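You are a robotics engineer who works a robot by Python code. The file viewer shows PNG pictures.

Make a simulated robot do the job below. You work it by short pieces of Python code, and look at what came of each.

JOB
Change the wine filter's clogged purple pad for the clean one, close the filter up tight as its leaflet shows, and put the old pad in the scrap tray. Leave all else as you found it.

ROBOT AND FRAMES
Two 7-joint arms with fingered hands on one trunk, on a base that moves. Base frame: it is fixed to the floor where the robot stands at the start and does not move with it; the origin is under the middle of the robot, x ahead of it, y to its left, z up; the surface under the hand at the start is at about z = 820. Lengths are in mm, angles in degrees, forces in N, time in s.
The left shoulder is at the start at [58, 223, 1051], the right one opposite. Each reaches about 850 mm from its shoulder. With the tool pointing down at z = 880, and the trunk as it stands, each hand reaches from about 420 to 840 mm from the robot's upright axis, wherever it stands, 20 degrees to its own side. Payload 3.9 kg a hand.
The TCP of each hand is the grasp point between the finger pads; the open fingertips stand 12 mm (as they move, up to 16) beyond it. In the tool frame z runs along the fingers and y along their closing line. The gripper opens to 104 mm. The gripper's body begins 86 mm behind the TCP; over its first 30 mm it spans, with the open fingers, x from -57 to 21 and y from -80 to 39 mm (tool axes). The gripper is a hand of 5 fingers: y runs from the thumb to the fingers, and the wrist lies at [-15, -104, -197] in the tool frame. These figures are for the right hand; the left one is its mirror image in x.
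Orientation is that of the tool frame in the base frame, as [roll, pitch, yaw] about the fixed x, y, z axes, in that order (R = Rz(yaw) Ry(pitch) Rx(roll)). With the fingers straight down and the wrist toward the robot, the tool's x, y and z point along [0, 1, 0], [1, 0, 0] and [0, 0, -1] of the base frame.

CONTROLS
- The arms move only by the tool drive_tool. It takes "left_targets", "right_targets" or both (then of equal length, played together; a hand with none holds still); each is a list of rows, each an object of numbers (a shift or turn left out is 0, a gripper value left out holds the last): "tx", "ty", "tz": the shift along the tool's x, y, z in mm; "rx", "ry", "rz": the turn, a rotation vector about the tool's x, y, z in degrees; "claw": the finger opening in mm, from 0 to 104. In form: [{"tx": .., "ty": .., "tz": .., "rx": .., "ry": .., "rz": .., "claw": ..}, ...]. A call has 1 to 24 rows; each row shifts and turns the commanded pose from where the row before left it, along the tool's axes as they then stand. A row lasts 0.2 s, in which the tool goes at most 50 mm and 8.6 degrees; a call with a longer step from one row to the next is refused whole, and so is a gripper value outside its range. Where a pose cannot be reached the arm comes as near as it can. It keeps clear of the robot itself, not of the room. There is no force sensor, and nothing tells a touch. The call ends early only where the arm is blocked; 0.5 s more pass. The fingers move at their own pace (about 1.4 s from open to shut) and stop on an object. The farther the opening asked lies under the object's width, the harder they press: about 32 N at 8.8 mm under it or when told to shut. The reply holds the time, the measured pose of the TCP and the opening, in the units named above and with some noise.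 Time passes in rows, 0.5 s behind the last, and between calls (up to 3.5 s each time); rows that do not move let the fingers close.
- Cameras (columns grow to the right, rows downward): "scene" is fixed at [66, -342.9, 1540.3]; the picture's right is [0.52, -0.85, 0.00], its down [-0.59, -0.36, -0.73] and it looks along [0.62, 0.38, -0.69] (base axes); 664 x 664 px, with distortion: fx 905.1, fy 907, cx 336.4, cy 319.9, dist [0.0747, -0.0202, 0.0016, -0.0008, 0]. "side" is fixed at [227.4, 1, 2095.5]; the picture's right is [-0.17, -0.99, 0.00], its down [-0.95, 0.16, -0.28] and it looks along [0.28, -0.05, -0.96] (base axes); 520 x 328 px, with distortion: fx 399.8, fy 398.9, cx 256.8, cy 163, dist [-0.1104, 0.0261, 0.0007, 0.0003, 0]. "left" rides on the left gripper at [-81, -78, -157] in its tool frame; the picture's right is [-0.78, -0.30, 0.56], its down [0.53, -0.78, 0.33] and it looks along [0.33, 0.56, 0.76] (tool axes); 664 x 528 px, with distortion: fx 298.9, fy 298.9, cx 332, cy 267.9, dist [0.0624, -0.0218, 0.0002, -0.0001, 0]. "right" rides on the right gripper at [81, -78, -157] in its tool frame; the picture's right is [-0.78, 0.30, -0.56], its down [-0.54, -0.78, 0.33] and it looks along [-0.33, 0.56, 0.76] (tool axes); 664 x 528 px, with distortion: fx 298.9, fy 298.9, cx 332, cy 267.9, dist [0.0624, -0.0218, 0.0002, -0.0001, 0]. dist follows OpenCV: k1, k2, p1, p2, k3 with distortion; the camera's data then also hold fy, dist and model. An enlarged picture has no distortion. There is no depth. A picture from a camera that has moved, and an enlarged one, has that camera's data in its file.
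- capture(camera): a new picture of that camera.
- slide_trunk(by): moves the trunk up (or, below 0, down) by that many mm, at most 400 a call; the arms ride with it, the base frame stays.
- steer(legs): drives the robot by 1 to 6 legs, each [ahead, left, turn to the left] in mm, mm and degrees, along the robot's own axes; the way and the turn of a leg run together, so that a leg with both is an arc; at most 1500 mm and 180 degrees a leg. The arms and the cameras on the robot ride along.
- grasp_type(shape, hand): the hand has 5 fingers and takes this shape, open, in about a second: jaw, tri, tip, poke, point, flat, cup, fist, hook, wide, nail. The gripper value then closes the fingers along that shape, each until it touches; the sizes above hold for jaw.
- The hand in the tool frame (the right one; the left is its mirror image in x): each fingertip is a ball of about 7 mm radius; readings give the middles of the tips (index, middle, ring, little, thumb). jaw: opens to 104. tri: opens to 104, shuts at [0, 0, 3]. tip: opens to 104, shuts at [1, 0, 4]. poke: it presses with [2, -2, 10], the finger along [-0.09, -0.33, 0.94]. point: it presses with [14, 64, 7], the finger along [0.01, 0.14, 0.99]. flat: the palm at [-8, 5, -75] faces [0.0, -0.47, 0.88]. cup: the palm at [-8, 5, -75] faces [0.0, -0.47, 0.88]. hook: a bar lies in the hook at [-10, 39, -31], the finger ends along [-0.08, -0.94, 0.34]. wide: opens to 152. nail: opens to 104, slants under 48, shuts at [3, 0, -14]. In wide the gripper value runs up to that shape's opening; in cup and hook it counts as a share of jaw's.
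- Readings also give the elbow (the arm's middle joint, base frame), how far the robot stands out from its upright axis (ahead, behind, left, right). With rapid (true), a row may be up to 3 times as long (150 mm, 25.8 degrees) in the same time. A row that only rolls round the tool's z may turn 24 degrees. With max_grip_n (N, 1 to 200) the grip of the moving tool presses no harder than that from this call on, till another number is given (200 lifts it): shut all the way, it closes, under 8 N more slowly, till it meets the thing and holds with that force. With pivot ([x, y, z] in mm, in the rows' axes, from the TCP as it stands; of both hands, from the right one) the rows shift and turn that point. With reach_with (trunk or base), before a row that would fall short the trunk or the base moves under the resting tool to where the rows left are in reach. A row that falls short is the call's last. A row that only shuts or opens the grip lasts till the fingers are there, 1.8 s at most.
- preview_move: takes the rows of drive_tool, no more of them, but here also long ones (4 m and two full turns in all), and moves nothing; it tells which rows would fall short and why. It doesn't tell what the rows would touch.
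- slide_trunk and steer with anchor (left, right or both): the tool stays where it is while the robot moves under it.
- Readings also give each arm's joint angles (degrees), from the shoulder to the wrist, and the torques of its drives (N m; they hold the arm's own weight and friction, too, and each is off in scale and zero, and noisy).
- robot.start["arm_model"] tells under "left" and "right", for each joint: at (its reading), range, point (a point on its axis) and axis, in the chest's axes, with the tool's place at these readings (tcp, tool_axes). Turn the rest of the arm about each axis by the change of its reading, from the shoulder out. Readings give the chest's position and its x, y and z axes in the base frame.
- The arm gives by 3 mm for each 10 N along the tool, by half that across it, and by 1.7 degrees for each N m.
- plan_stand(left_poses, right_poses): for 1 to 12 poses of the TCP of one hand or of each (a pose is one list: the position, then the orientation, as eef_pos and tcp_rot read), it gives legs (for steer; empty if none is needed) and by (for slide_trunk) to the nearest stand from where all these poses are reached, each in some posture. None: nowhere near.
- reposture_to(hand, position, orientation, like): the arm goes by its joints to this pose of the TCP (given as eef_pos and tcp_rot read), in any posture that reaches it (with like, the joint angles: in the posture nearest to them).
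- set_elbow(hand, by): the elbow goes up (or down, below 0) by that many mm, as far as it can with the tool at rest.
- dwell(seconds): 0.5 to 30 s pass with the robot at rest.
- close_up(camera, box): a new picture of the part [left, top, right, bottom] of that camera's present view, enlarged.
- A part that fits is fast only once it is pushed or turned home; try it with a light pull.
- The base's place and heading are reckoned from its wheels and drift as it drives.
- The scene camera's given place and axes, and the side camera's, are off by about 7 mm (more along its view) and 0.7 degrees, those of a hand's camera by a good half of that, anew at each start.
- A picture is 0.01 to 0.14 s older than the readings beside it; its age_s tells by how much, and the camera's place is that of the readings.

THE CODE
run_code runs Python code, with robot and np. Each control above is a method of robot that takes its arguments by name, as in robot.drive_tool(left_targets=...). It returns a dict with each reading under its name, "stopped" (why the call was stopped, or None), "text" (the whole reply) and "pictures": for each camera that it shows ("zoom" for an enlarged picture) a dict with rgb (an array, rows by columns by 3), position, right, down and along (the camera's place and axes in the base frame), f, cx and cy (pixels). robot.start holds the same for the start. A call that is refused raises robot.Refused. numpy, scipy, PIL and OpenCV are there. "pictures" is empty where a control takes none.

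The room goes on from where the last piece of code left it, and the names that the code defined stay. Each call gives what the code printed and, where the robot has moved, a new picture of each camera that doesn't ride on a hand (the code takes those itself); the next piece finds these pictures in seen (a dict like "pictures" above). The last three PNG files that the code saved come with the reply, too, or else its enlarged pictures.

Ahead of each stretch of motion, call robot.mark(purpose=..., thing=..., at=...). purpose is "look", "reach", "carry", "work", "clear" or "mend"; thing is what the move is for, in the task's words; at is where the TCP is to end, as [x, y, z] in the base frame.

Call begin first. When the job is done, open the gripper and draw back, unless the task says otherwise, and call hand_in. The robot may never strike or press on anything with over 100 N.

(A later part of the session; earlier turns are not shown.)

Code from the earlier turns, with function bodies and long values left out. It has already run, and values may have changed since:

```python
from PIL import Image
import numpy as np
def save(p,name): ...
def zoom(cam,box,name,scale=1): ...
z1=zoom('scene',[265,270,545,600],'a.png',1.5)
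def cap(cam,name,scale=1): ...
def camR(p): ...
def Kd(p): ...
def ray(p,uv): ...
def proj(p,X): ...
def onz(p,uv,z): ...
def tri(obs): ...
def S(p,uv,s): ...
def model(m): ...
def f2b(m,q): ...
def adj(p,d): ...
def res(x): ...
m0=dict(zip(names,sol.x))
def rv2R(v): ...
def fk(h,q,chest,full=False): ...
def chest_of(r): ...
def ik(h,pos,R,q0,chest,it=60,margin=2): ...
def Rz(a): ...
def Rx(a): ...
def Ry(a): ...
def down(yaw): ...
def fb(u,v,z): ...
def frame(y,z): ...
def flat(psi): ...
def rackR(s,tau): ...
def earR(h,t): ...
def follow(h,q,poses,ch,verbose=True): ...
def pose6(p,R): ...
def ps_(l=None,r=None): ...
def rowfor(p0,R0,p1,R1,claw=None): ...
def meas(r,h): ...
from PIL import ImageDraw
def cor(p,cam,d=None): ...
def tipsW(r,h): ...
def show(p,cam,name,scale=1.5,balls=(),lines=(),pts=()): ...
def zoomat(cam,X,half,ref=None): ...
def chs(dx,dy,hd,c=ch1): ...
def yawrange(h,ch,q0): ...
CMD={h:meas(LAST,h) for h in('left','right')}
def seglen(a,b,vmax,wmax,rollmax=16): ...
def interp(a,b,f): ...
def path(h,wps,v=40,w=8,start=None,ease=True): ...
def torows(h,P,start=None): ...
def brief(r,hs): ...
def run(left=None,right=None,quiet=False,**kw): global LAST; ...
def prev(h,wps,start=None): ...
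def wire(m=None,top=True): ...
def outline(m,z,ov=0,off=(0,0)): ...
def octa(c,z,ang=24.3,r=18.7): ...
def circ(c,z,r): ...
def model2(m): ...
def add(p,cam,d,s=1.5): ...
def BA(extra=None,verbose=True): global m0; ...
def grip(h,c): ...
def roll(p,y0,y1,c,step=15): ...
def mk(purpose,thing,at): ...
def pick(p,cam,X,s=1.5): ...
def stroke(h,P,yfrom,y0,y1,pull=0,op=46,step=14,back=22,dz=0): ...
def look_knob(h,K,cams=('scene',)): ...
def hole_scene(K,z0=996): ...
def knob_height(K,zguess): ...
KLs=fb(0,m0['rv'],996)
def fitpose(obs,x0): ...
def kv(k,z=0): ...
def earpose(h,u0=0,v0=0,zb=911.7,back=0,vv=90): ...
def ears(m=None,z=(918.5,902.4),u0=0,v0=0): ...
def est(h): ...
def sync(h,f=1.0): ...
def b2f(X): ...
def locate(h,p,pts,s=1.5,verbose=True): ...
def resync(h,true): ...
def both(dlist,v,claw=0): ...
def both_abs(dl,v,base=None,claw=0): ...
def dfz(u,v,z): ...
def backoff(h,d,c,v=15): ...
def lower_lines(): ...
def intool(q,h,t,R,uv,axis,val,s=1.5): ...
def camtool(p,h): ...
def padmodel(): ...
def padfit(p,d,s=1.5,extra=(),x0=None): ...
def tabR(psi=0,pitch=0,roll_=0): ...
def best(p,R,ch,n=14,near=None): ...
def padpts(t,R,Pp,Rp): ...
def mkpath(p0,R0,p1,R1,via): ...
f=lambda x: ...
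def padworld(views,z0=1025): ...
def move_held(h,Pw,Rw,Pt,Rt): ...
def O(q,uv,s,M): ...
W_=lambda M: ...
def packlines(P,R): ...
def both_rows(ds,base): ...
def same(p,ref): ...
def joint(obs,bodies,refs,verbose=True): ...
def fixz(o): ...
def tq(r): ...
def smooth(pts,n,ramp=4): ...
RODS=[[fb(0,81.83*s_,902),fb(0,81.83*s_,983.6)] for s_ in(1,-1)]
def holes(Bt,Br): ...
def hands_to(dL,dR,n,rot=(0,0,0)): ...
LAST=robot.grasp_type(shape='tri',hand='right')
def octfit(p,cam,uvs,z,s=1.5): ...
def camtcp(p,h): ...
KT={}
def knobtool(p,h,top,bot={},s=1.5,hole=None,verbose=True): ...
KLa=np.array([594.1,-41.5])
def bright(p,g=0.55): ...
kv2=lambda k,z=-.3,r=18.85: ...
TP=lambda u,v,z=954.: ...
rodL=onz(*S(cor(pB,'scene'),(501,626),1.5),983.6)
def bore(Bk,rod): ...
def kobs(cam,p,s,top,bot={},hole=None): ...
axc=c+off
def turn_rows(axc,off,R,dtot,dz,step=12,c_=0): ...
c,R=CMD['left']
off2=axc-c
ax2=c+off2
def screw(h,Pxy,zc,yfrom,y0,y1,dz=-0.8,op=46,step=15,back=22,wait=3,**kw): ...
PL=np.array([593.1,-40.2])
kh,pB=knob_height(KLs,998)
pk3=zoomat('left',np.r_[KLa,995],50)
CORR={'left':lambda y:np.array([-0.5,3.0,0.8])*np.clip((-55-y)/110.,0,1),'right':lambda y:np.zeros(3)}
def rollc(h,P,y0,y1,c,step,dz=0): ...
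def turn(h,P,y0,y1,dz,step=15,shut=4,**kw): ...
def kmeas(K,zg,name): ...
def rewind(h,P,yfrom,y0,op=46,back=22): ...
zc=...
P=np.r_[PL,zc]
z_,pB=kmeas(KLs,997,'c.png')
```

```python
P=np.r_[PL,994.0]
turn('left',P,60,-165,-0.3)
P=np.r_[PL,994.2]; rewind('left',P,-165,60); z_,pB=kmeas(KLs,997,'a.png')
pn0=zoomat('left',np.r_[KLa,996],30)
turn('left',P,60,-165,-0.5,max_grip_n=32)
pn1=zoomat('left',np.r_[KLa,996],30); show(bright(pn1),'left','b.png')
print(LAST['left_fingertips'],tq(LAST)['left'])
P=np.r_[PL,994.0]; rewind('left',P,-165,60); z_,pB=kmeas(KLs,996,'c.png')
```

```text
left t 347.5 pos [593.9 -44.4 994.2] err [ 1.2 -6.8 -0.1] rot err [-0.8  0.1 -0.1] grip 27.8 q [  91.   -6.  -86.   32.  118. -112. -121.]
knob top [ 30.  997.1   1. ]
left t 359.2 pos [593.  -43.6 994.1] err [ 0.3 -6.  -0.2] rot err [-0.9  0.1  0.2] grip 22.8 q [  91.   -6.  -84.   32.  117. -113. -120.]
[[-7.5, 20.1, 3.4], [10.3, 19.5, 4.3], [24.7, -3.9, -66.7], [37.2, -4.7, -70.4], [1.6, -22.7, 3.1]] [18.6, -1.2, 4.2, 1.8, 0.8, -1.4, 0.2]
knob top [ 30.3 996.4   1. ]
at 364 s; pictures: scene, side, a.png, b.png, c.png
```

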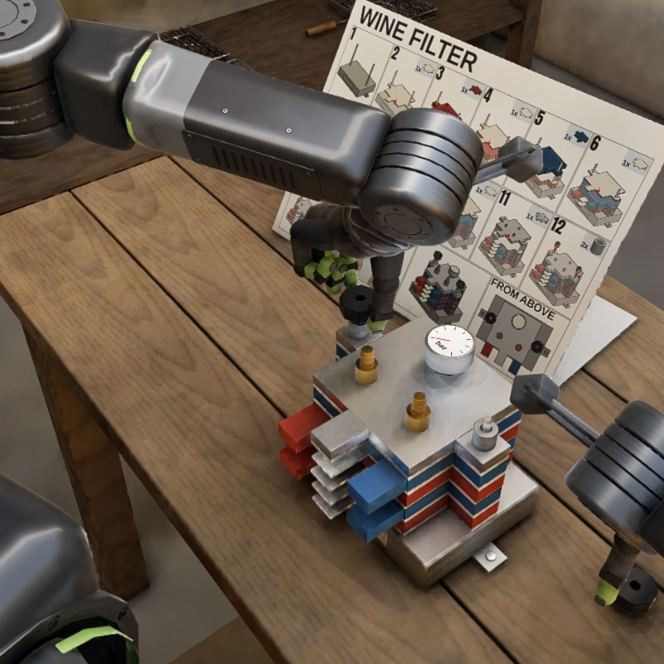

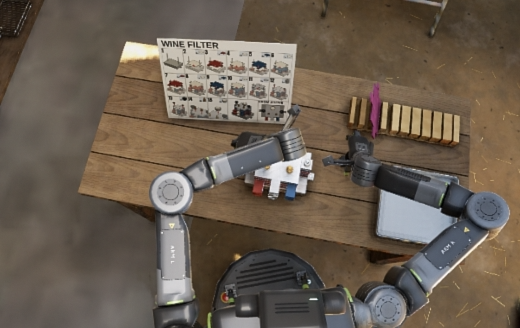

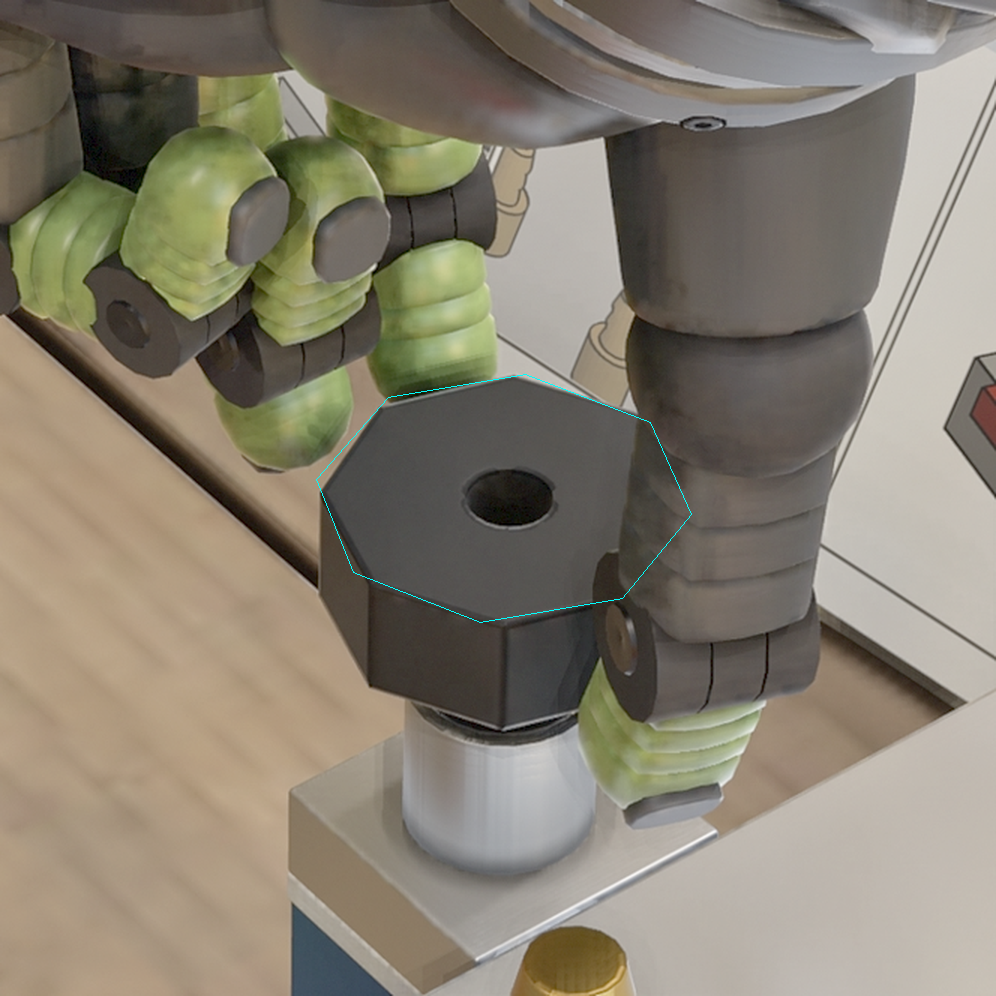

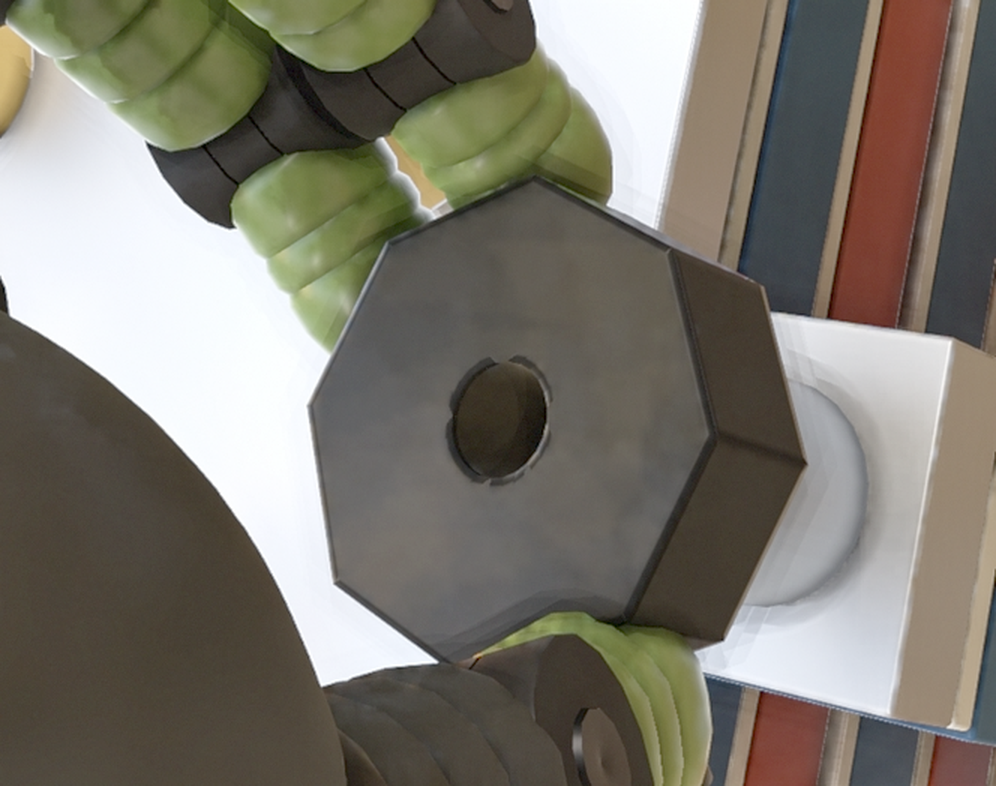

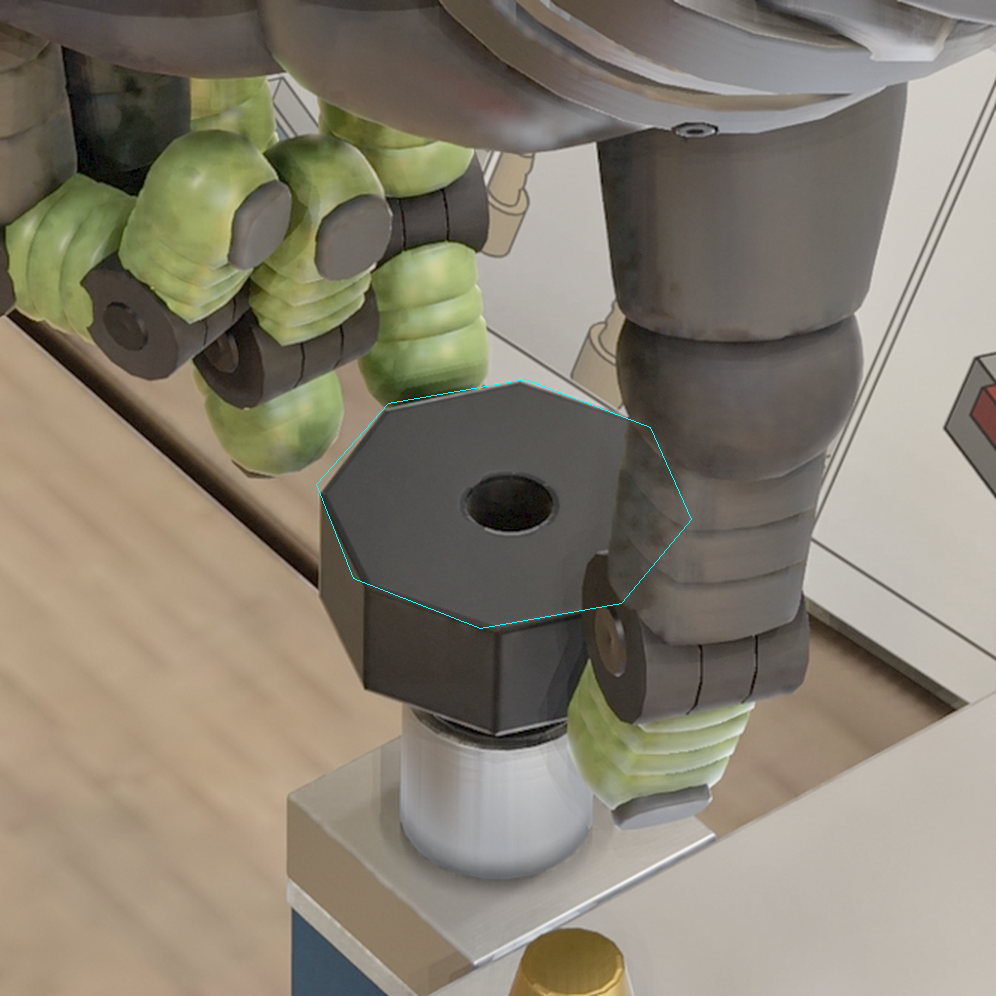

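```python
def knobcrop(h,K,z=996.5):
    p=zoomat(h,np.r_[K[:2],z],27); return p
def strip(ps,cams,name,g=.55,w=498):
    ims=[Image.fromarray(bright(p,g)['rgb']) for p in ps]; ims=[im.resize((w,int(im.height*w/im.width)),Image.LANCZOS) for im in ims]
    H_=max(im.height for im in ims); n=len(ims); cols=min(n,3); rws=-(-n//cols)
    out=Image.new('RGB',(w*cols,H_*rws))
    for i,im in enumerate(ims): out.paste(im,(w*(i%cols),H_*(i//cols)))
    out.save(name)
P=np.r_[PL,993.8]; ps=[]; sc=[]
run(left=[(CMD['left'][0],CMD['left'][1],0)]*4,max_grip_n=32,quiet=True); ps.append(knobcrop('left',KLa))
turn('left',P,60,0,0,step=12,shut=0); ps.append(knobcrop('left',KLa)); sc.append(knob_height(KLs,996)); print(sc[-1][0],tq(LAST)['left'],LAST['left_fingertips'])
strip(ps+[sc[-1][1]],None,'a.png')
```

```text
left t 369.9 pos [594.8 -41.4 994.9] err [ 1.7 -1.2  1.1] rot err [-0.  -0.1 -0.3] grip 23.0 q [ 102.   16. -100.  102.   60.  -79.   90.]
[ 17.2 996.9   0.5] [14.9, -1.9, 8.8, 1.0, -0.3, 0.8, 0.1] [[-10.0, 19.9, 4.0], [10.2, 18.7, 3.5], [24.4, -3.6, -64.6], [37.4, -6.0, -70.7], [0.8, -20.9, 2.4]]
at 370 s; pictures: scene, side, a.png
```

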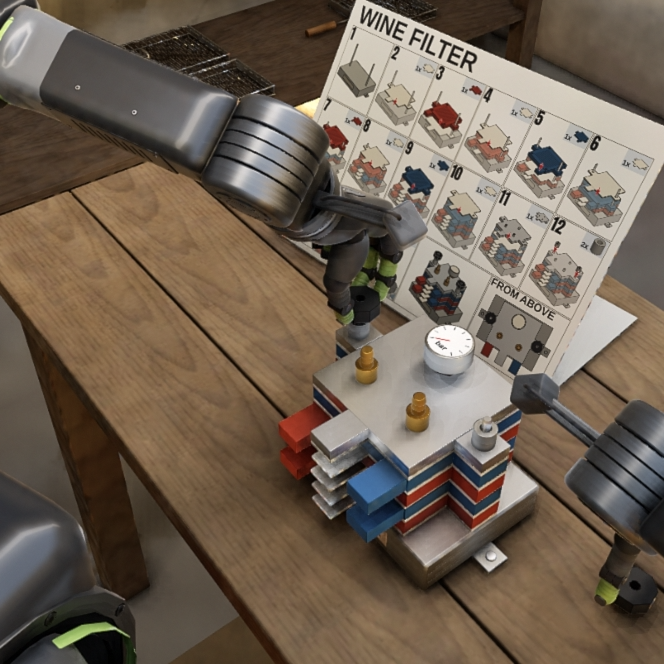

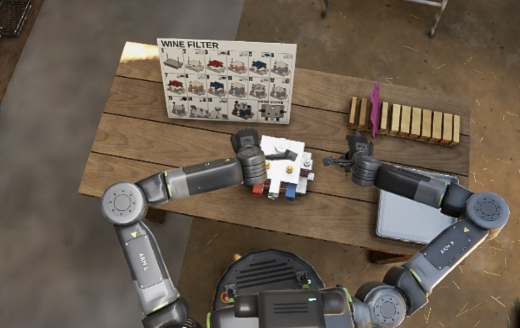

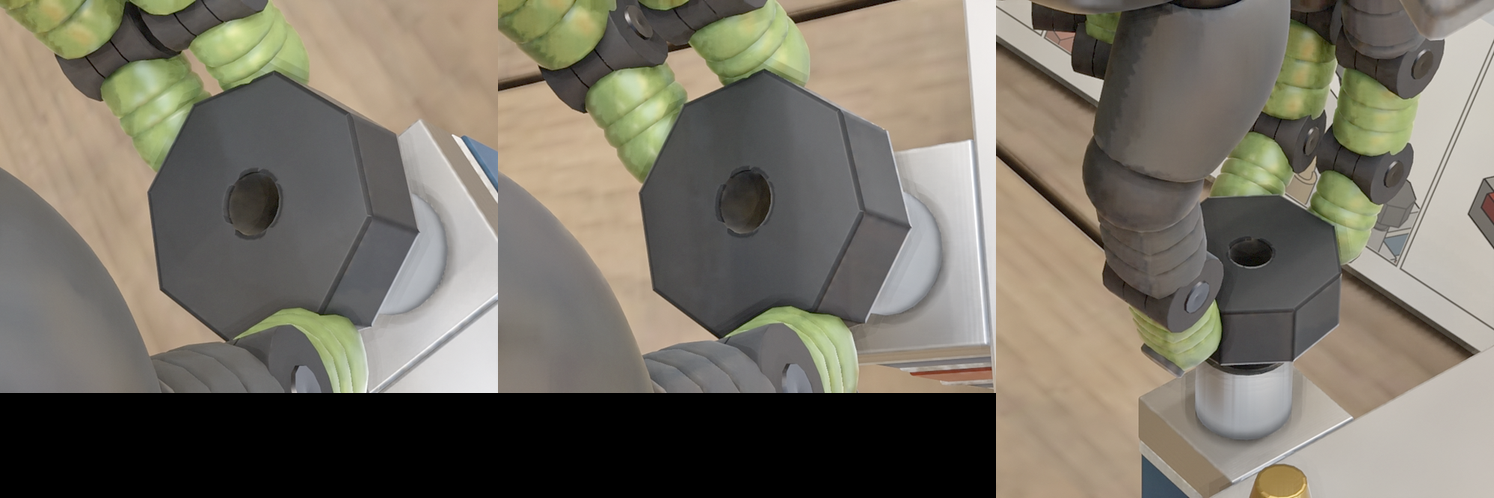

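```python
turn('left',P,0,-55,-0.2,step=12,shut=0); P=P-[0,0,.2]; ps.append(knobcrop('left',KLa)); sc.append(knob_height(KLs,996)); print(sc[-1][0],tq(LAST)['left'],LAST['left_fingertips'])
strip(ps[-2:]+[sc[-1][1]],None,'a.png'); show(bright(sc[-1][1]),'scene','b.png',lines=[octa(KLs,996,24.3,18.85)])
```

```text
left t 373.5 pos [596.6 -40.1 994.3] err [3.5 0.1 0.7] rot err [ 0.  -0.4 -0. ] grip 22.7 q [ 98.  27. -97.  97.  83. -50.  19.]
[ 24.8 996.    1. ] [14.8, -2.2, 9.7, 2.2, 0.9, 1.5, 0.2] [[-10.0, 19.9, 4.0], [8.8, 19.0, 3.8], [24.4, -3.6, -64.6], [37.4, -6.0, -70.7], [-1.1, -21.9, 2.5]]
at 374 s; pictures: scene, side, a.png, b.png
```

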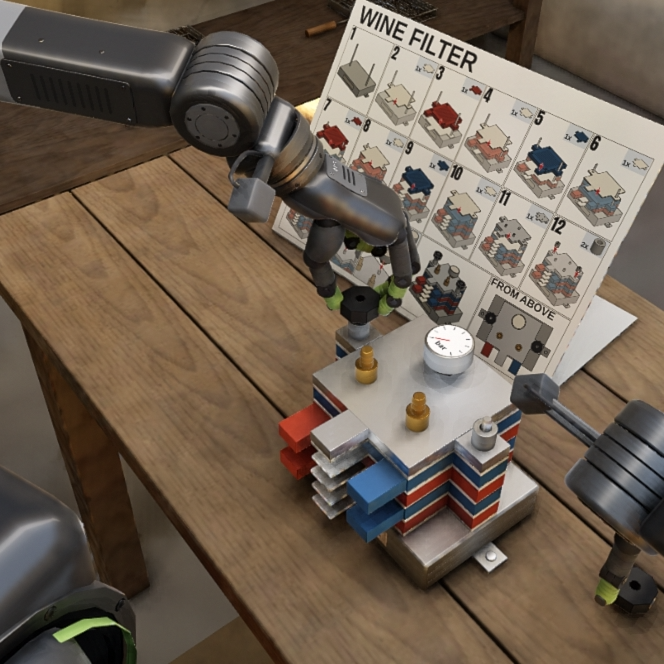

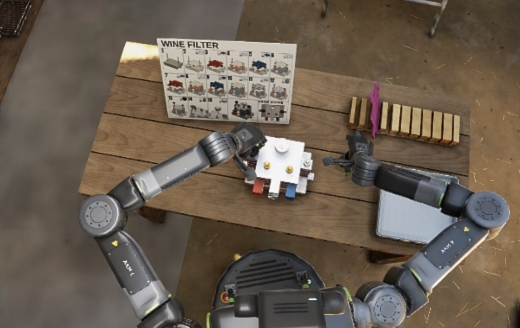

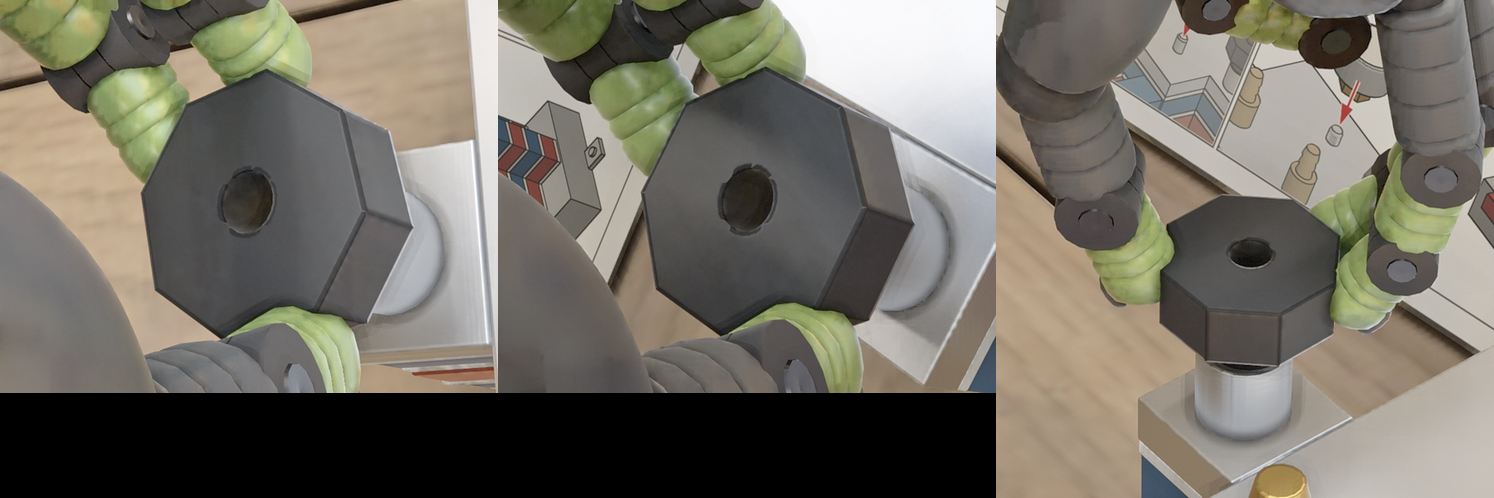

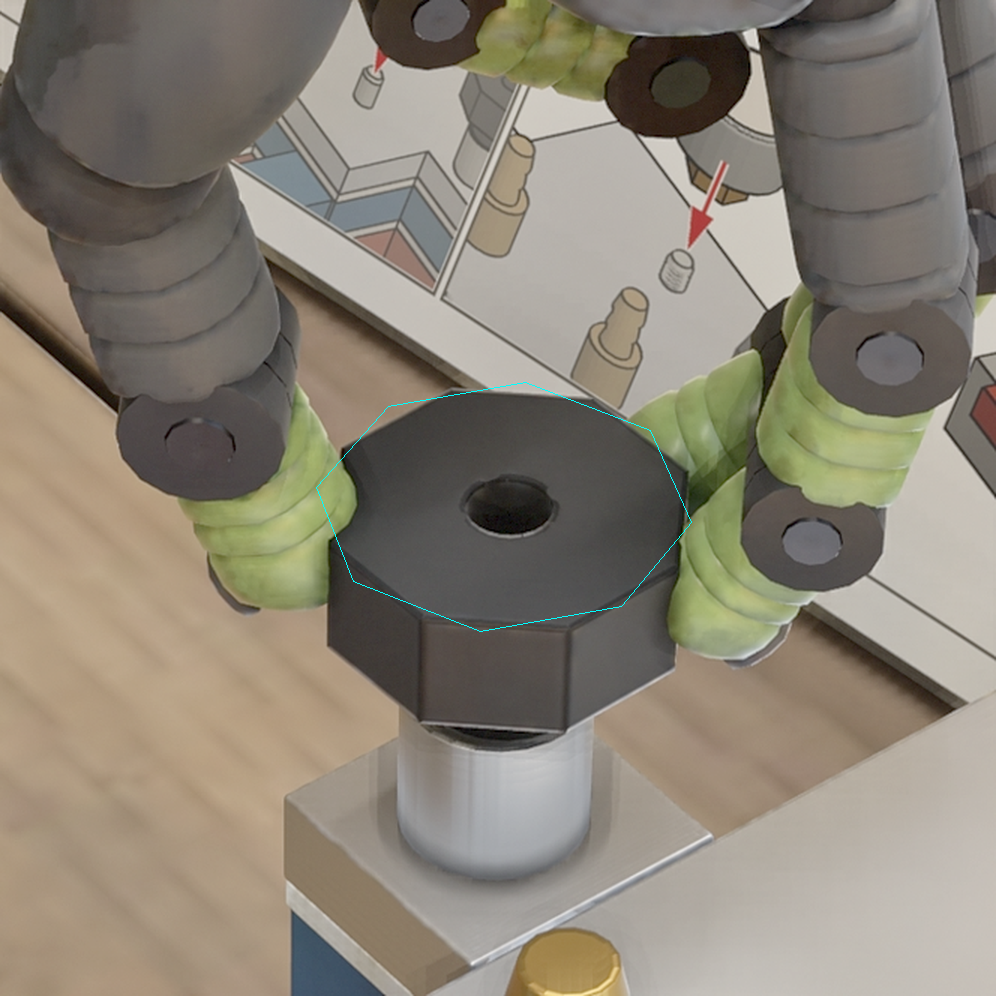

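```python
turn('left',P,-55,-100,-0.1,step=11,shut=0); P=P-[0,0,.1]; ps.append(knobcrop('left',KLa)); sc.append(knob_height(KLs,996)); print(sc[-1][0],tq(LAST)['left'],LAST['left_fingertips'])
strip(ps[-2:]+[sc[-1][1]],None,'a.png'); show(bright(sc[-1][1]),'scene','b.png',lines=[octa(KLs,996,24.3,18.85)])
```

```text
left t 378.7 pos [600.3 -43.2 994.1] err [ 7.4 -4.1  0.4] rot err [-0.5 -0.7  1. ] grip 22.5 q [ 89.  21. -84.  76. 113. -67. -49.]
[ 19.8 996.5   0.5] [14.8, -1.8, 6.6, 5.3, 2.4, -2.6, 0.2] [[-7.3, 23.3, 3.5], [10.0, 16.1, 3.0], [24.4, -3.6, -64.6], [37.4, -6.0, -70.7], [-9.6, -21.2, 1.9]]
at 379 s; pictures: scene, side, a.png, b.png
```

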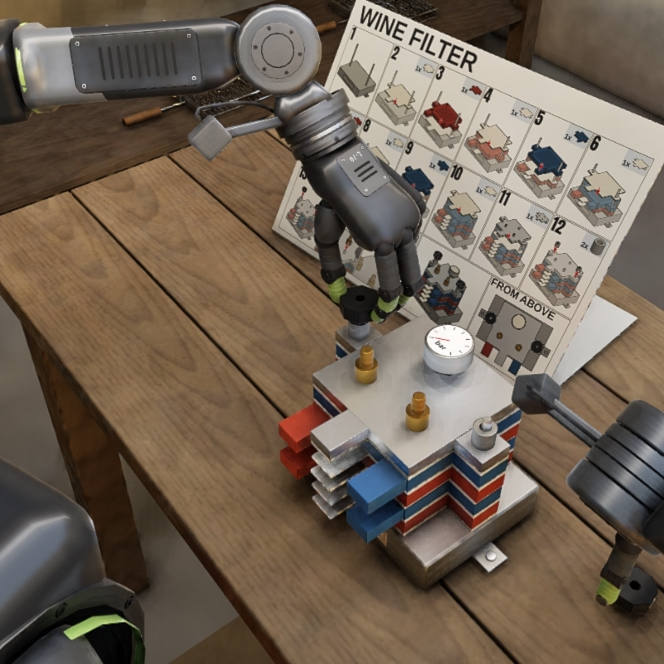

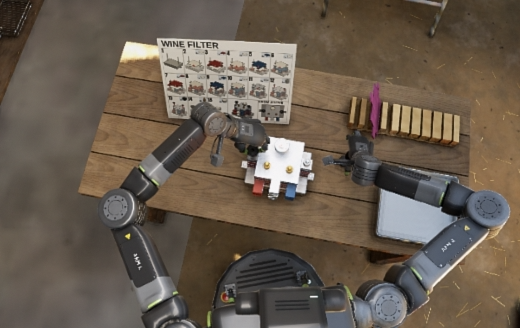

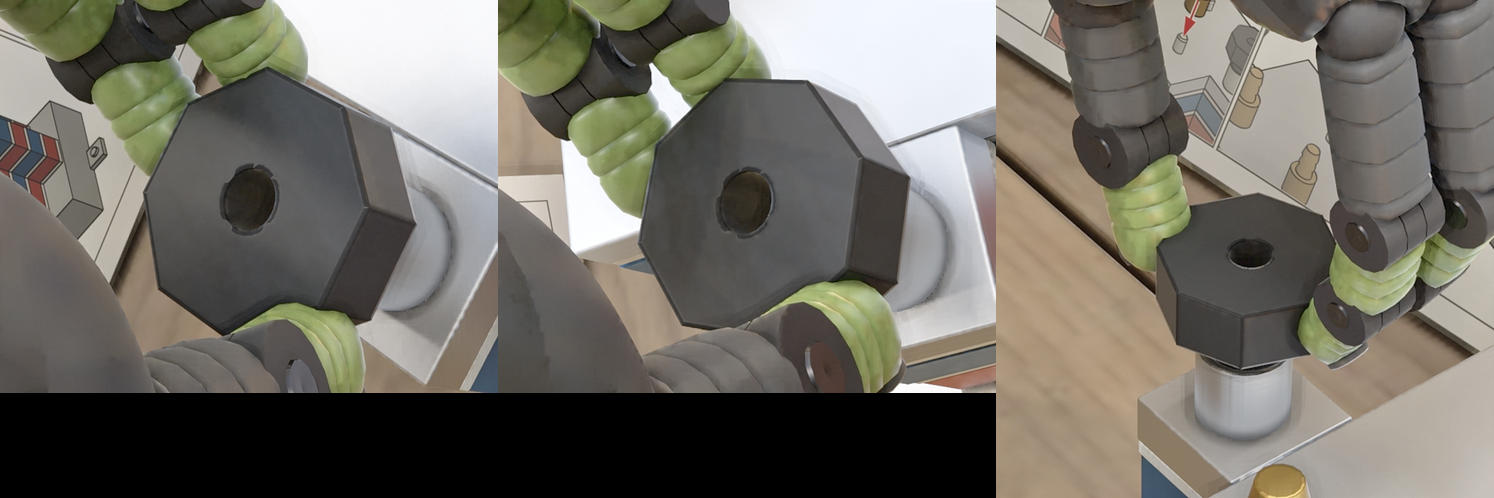

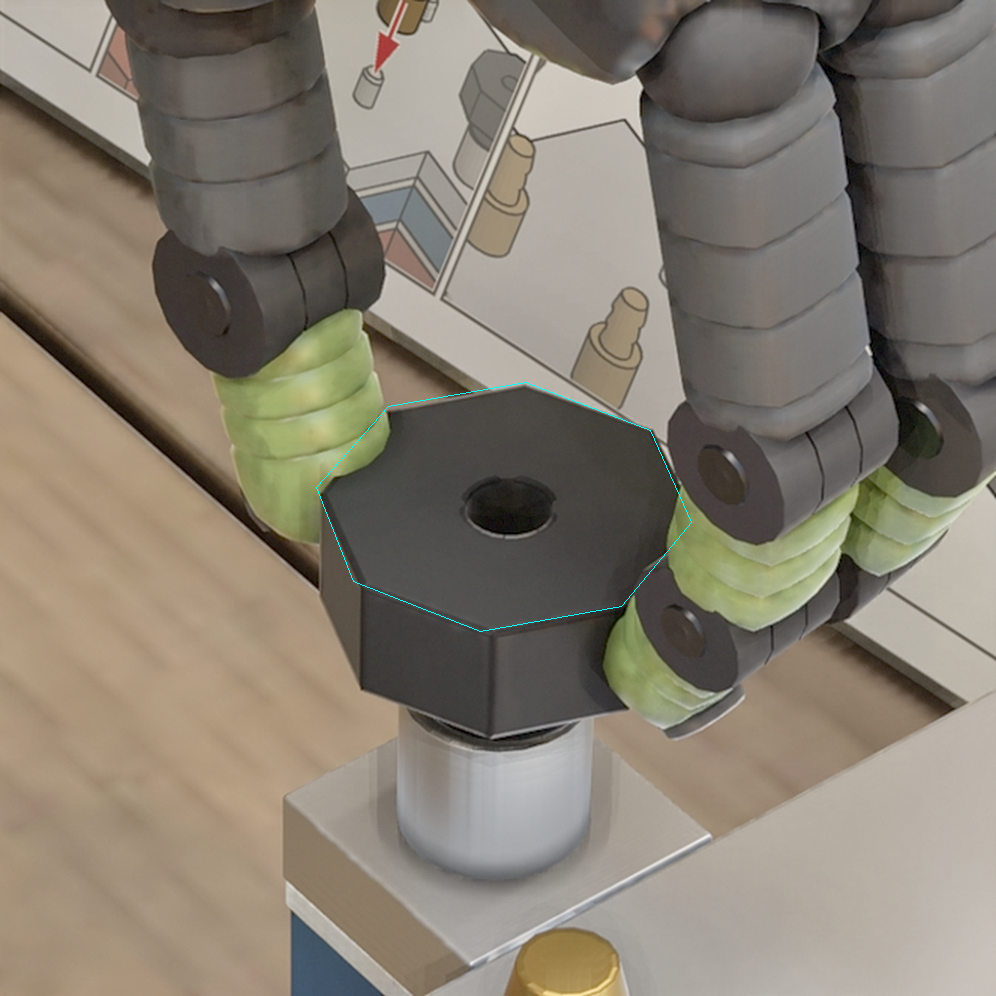

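```python
cands=[]
for n_,v_ in list(globals().items()):
    if isinstance(v_,dict) and 'rgb' in v_ and 'position' in v_:
        pos=np.array(v_['position'])
        if np.linalg.norm(pos-[66,-342.9,1540.3])<1: cands.append((n_,round(v_['f'])))
print(cands)
def cropK(p,cam,K,half=30,z=996.3,ang=24.3,sz=498):
    q=cor(p,cam); uv=proj(q,np.r_[K[:2],z-5])[0]; hp=half*p['f']/((np.r_[K[:2],z]-q['position'])@q['along'])
    im=Image.fromarray(bright(p)['rgb']).transform((sz,sz),Image.EXTENT,(uv[0]+.5-hp,uv[1]+.5-hp,uv[0]+.5+hp,uv[1]+.5+hp),Image.BICUBIC)
    d=ImageDraw.Draw(im); L=(proj(q,octa(K,z,ang,18.85))-uv+hp)*sz/(2*hp)
    for x,y in L: d.ellipse([x-2,y-2,x+2,y+2],fill=(0,255,255))
    return im
def sheet(ims,name,cols=3):
    w,h_=ims[0].size; out=Image.new('RGB',(w*min(cols,len(ims)),h_*(-(-len(ims)//cols))))
    for i,im in enumerate(ims): out.paste(im,(w*(i%cols),h_*(i//cols)))
    out.save(name)
sel=[n_ for n_,f_ in cands[:8]]; print(sel)
sheet([cropK(globals()[n_],'scene',rodL) for n_ in sel]+[cropK(sc[-1][1],'scene',rodL)],'a.png')
```

```text
[('z1', 1838), ('z2', 3169), ('z3', 2881), ('pc', 905), ('za', 3793), ('zb', 4187), ('p', 5426), ('pcc', 5478), ('pt2', 4742), ('pkc', 2792), ('pz_r', 5430), ('pB', 5426), ('pB2', 4005)]
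['z1', 'z2', 'z3', 'pc', 'za', 'zb', 'p', 'pcc']
at 379 s; pictures: a.png
```

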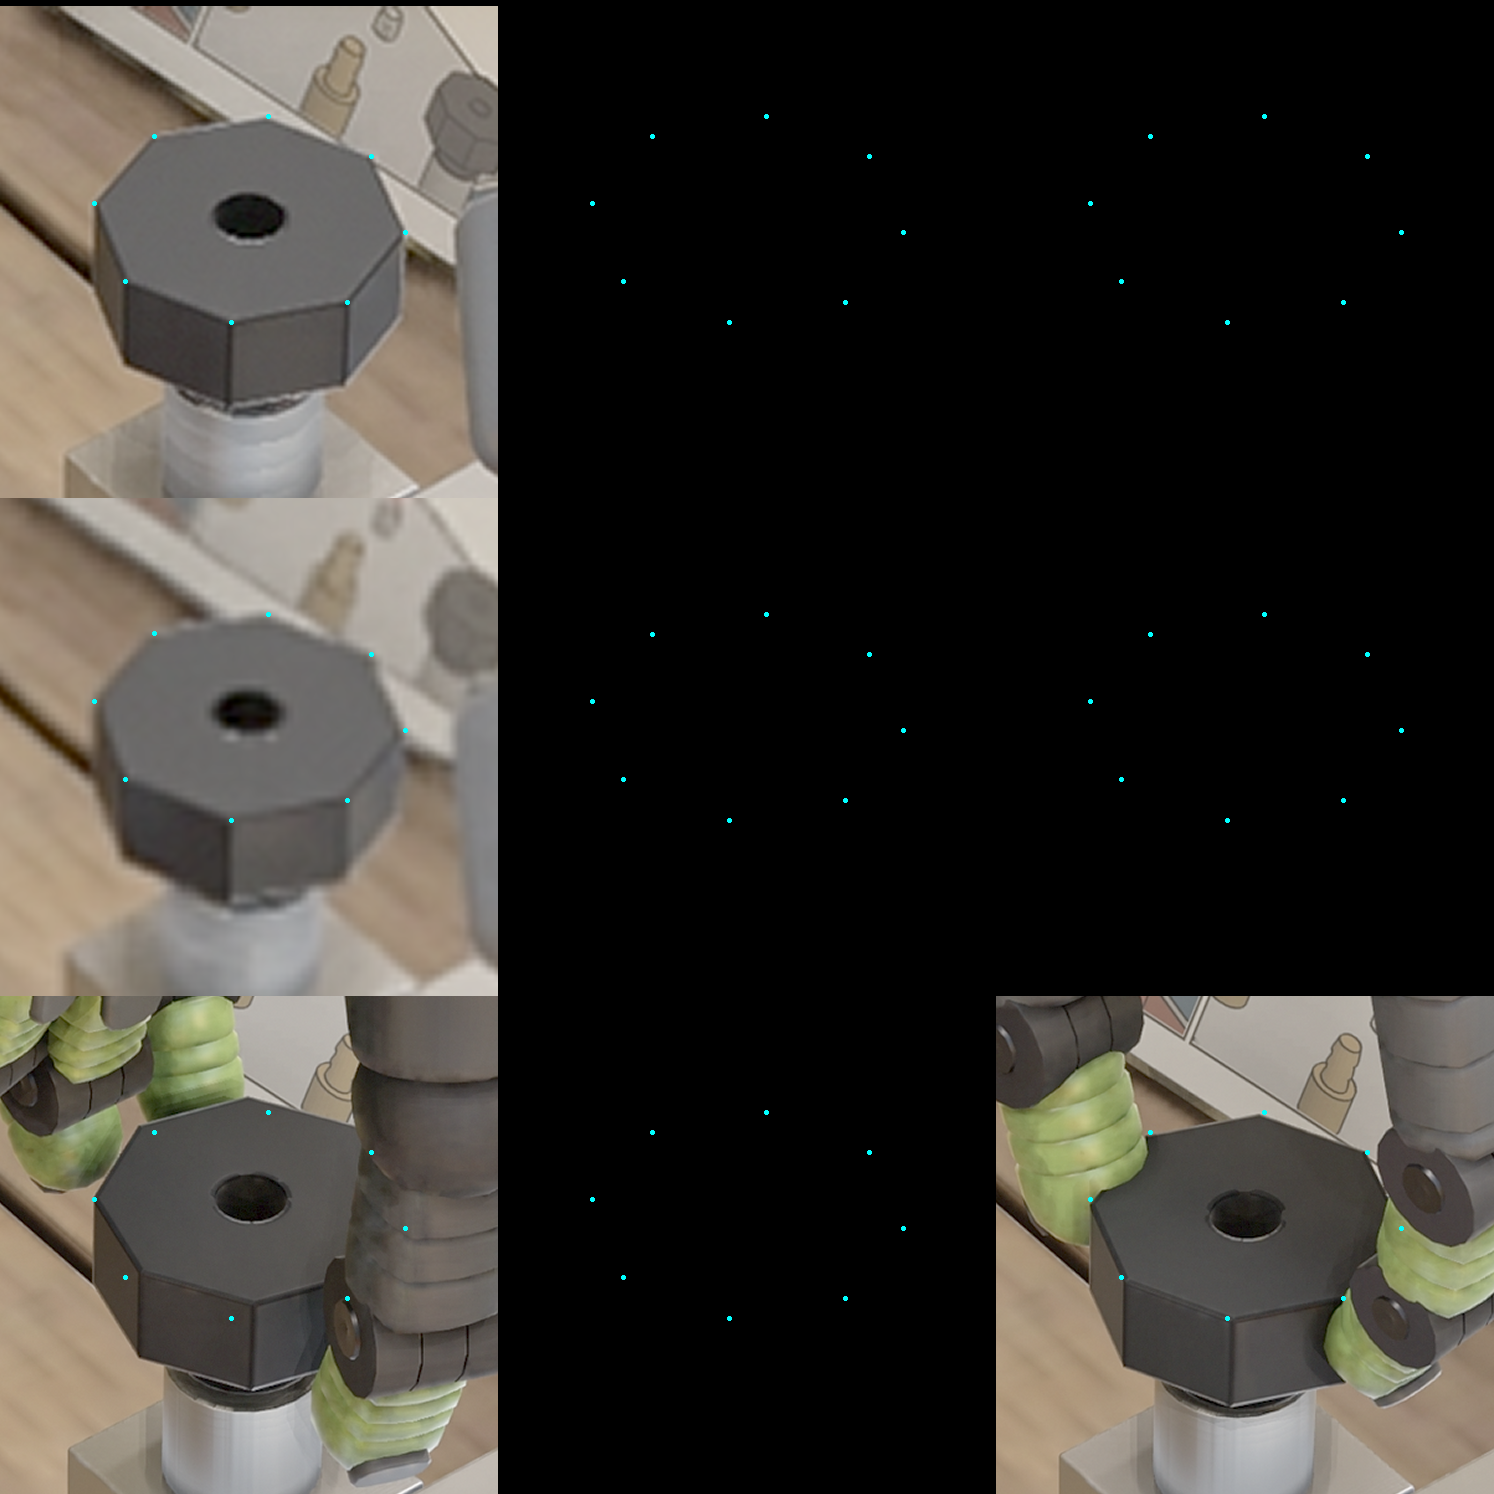

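```python
cL,RL_=CMD['left']
mk('clear','left knob',fb(-60,270,1040))
run(left=grip('left',50),quiet=True)
cK=KT['right'][0]; yR=-8.4; tg=np.r_[cK[:2],838.7]
Lr=path('left',[(cL+[0,0,35],down(-95),50,14),(fb(-25,160,1045),down(-60),50,30),(fb(-60,270,1040),down(-30),50,30)])
Rr=path('right',[(tg+[0,0,22],down(yR),56,10),(tg+[0,0,4],down(yR),50,7),(tg,down(yR),50,3)])
mk('reach','right knob',tg)
run(left=Lr,right=[(CMD['right'][0],CMD['right'][1],90)]*max(0,len(Lr)-len(Rr))+Rr)
pk1=zoomat('right',cK,45); show(bright(pk1),'right','a.png')
kh,pLt=knob_height(KLs,996); print(kh)
sheet([cropK(z1,'scene',rodL),cropK(pLt,'scene',rodL)],'b.png')
pB=zoomat('scene',np.r_[537,-194.9,985],45); show(pB,'scene','c.png',lines=RODS)
```

```text
left t 383.7 pos [ 604.1  151.2 1044.1] err [ 0.6 -4.5  4.1] rot err [-0.3  0.2 -0.2] grip 50.5 q [105.  54. -97. 108.  82. -58.  28.]
right t 383.7 pos [ 555.3 -342.1  839.1] err [-0.8  0.7  0.4] rot err [-0.1  0.1 -0.1] grip 49.7 q [  92.   66. -119.  116. -145.   52.  -96.]
[ 36.2 995.9   0.5]
at 384 s; pictures: scene, side, a.png, b.png, c.png
```

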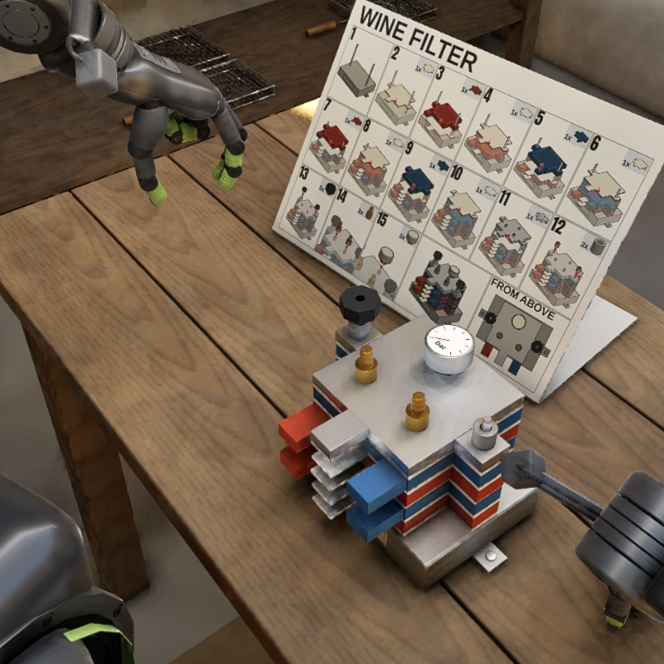

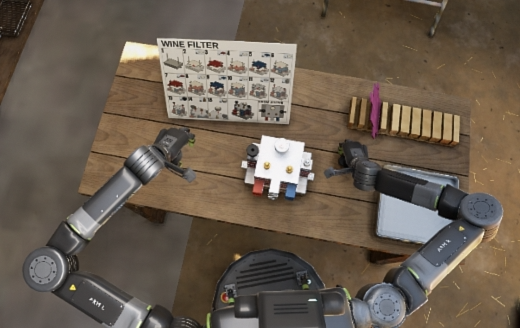

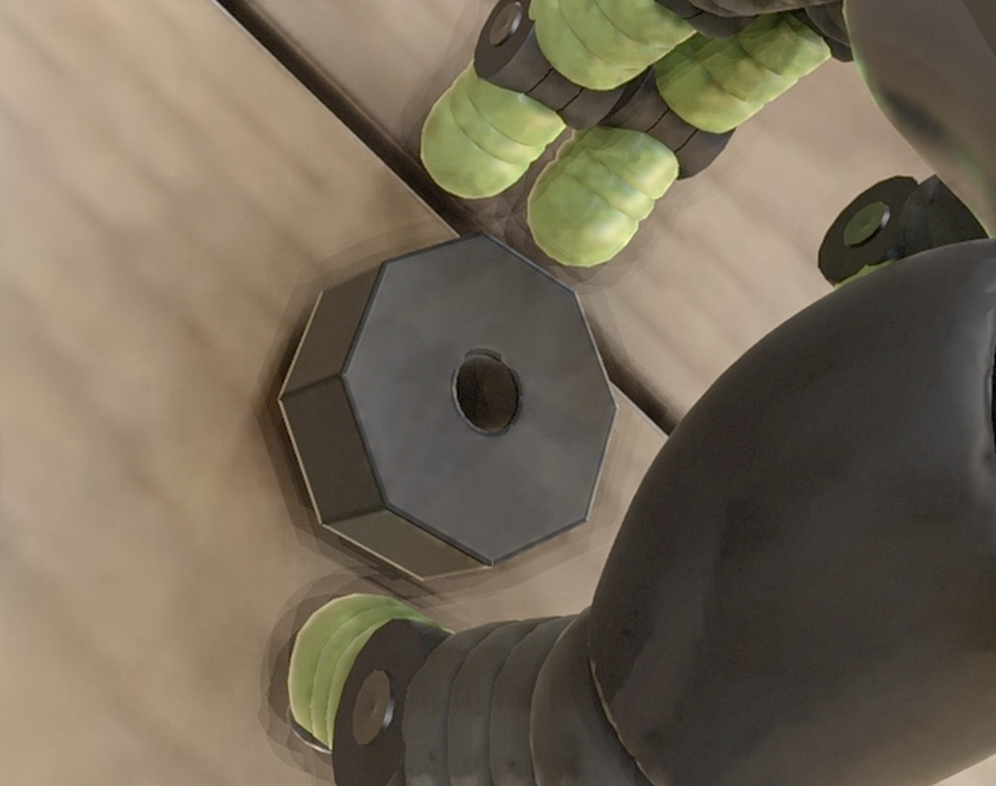

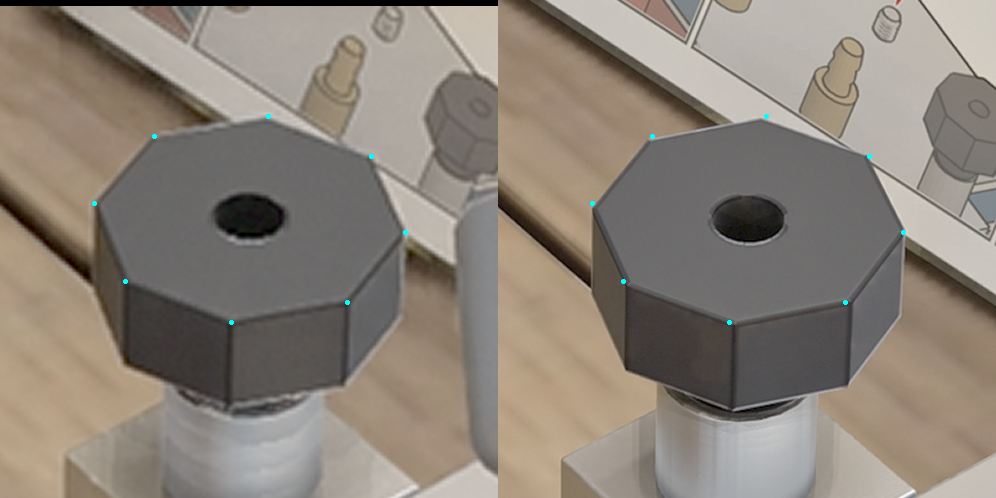

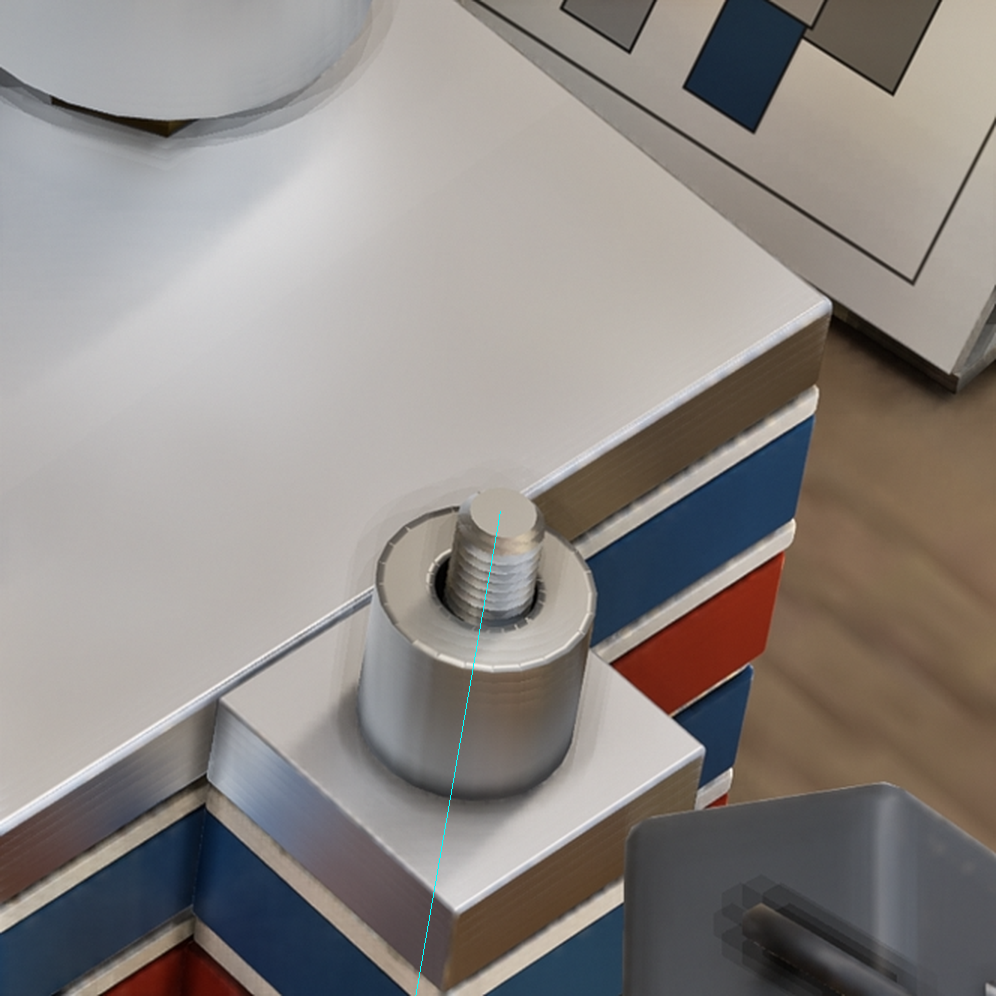

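```python
rodR=onz(*S(cor(pB,'scene'),(503,513),1.5),983.6); print(rodR)
kt,kR=knobtool(pk1,'right',[(482,231),(576,291),(617,405),(587,521),(491,566),(386,506),(342,374),(383,263)],{4:(424,579),5:(320,525),6:(278,398),7:(320,291)},hole=(487,392))
print(octfit(pk1,'right',[(482,231),(576,291),(617,405),(587,521),(491,566),(386,506),(342,374),(383,263)],843.2),camtcp(pk1,'right')[0],LAST['right_fingertips'])
```

```text
[ 536.9 -195.2  983.6]
knob top in tool [0.33, -0.59, -5.44] axis in tool [-0.001, 0.005, -1.0] world [ 555.1 -339.7  845.2] axis [0.006, -0.004, 1.0] vertex0 angle 14.3 rms 0.84
(array([ 555.9, -340.8,  843.2]), np.float64(18.99270623580246), np.float64(14.293132500442924)) [ 555.7 -340.1  839.8] [[7.9, 32.4, 4.0], [-9.6, 31.4, 4.0], [-23.9, -7.2, -55.7], [-36.0, -8.2, -62.7], [-0.5, -33.0, 3.2]]
at 384 s; pictures: none, as the robot has not moved
```

```python
c=CMD['right'][0]
mk('reach','right knob',c)
run(right=[(c,down(yR),0)]*8,max_grip_n=15)
print(LAST['right_fingertips'])
mk('carry','right knob',np.r_[rodR[:2],996])
D_=smooth([c,c+[0,0,45],c+[-1,8,130],np.r_[rodR[:2]+[6,-50],1012],np.r_[rodR[:2],1011]],15,3)
ys=yR+(31.8-yR)*np.clip((np.arange(1,16)-3.)/11.,0,1)
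run(right=[(p_,down(y_),0) for p_,y_ in zip(D_,ys)])
print(LAST['right_fingertips'])
pC=robot.capture(camera='right')['pictures']['right']
pk3=zoomat('right',fb(0,-70,975),85); show(bright(pk3,.8),'right','a.png',scale=2,lines=[outline(m0,954)])
pB=zoomat('scene',np.r_[rodR[:2],1000],45); show(bright(pB),'scene','b.png')
pA=zoomat('side',np.r_[rodR[:2],1000],45); show(bright(pA),'side','c.png',scale=2)
```

```text
right t 386.3 pos [ 555.  -342.4  840.4] err [-1.1  0.4  1.7] rot err [-0.1  0.1 -0.1] grip 30.0 q [  91.   66. -119.  115. -145.   52.  -96.]
[[8.4, 21.5, 3.3], [-8.1, 21.0, 2.8], [-25.2, -5.9, -64.4], [-37.5, -6.5, -70.7], [1.6, -22.9, 3.2]]
right t 390.5 pos [ 536.3 -194.8 1012.1] err [-0.6  0.4  1.1] rot err [ 0.1 -0.2 -0.3] grip 29.4 q [ 112.   59. -108.  124. -105.   53. -140.]
[[8.4, 21.5, 3.3], [-9.3, 20.3, 3.9], [-24.6, -3.9, -65.8], [-36.6, -6.5, -70.8], [2.8, -22.4, 2.6]]
at 390 s; pictures: scene, side, a.png, b.png, c.png
```

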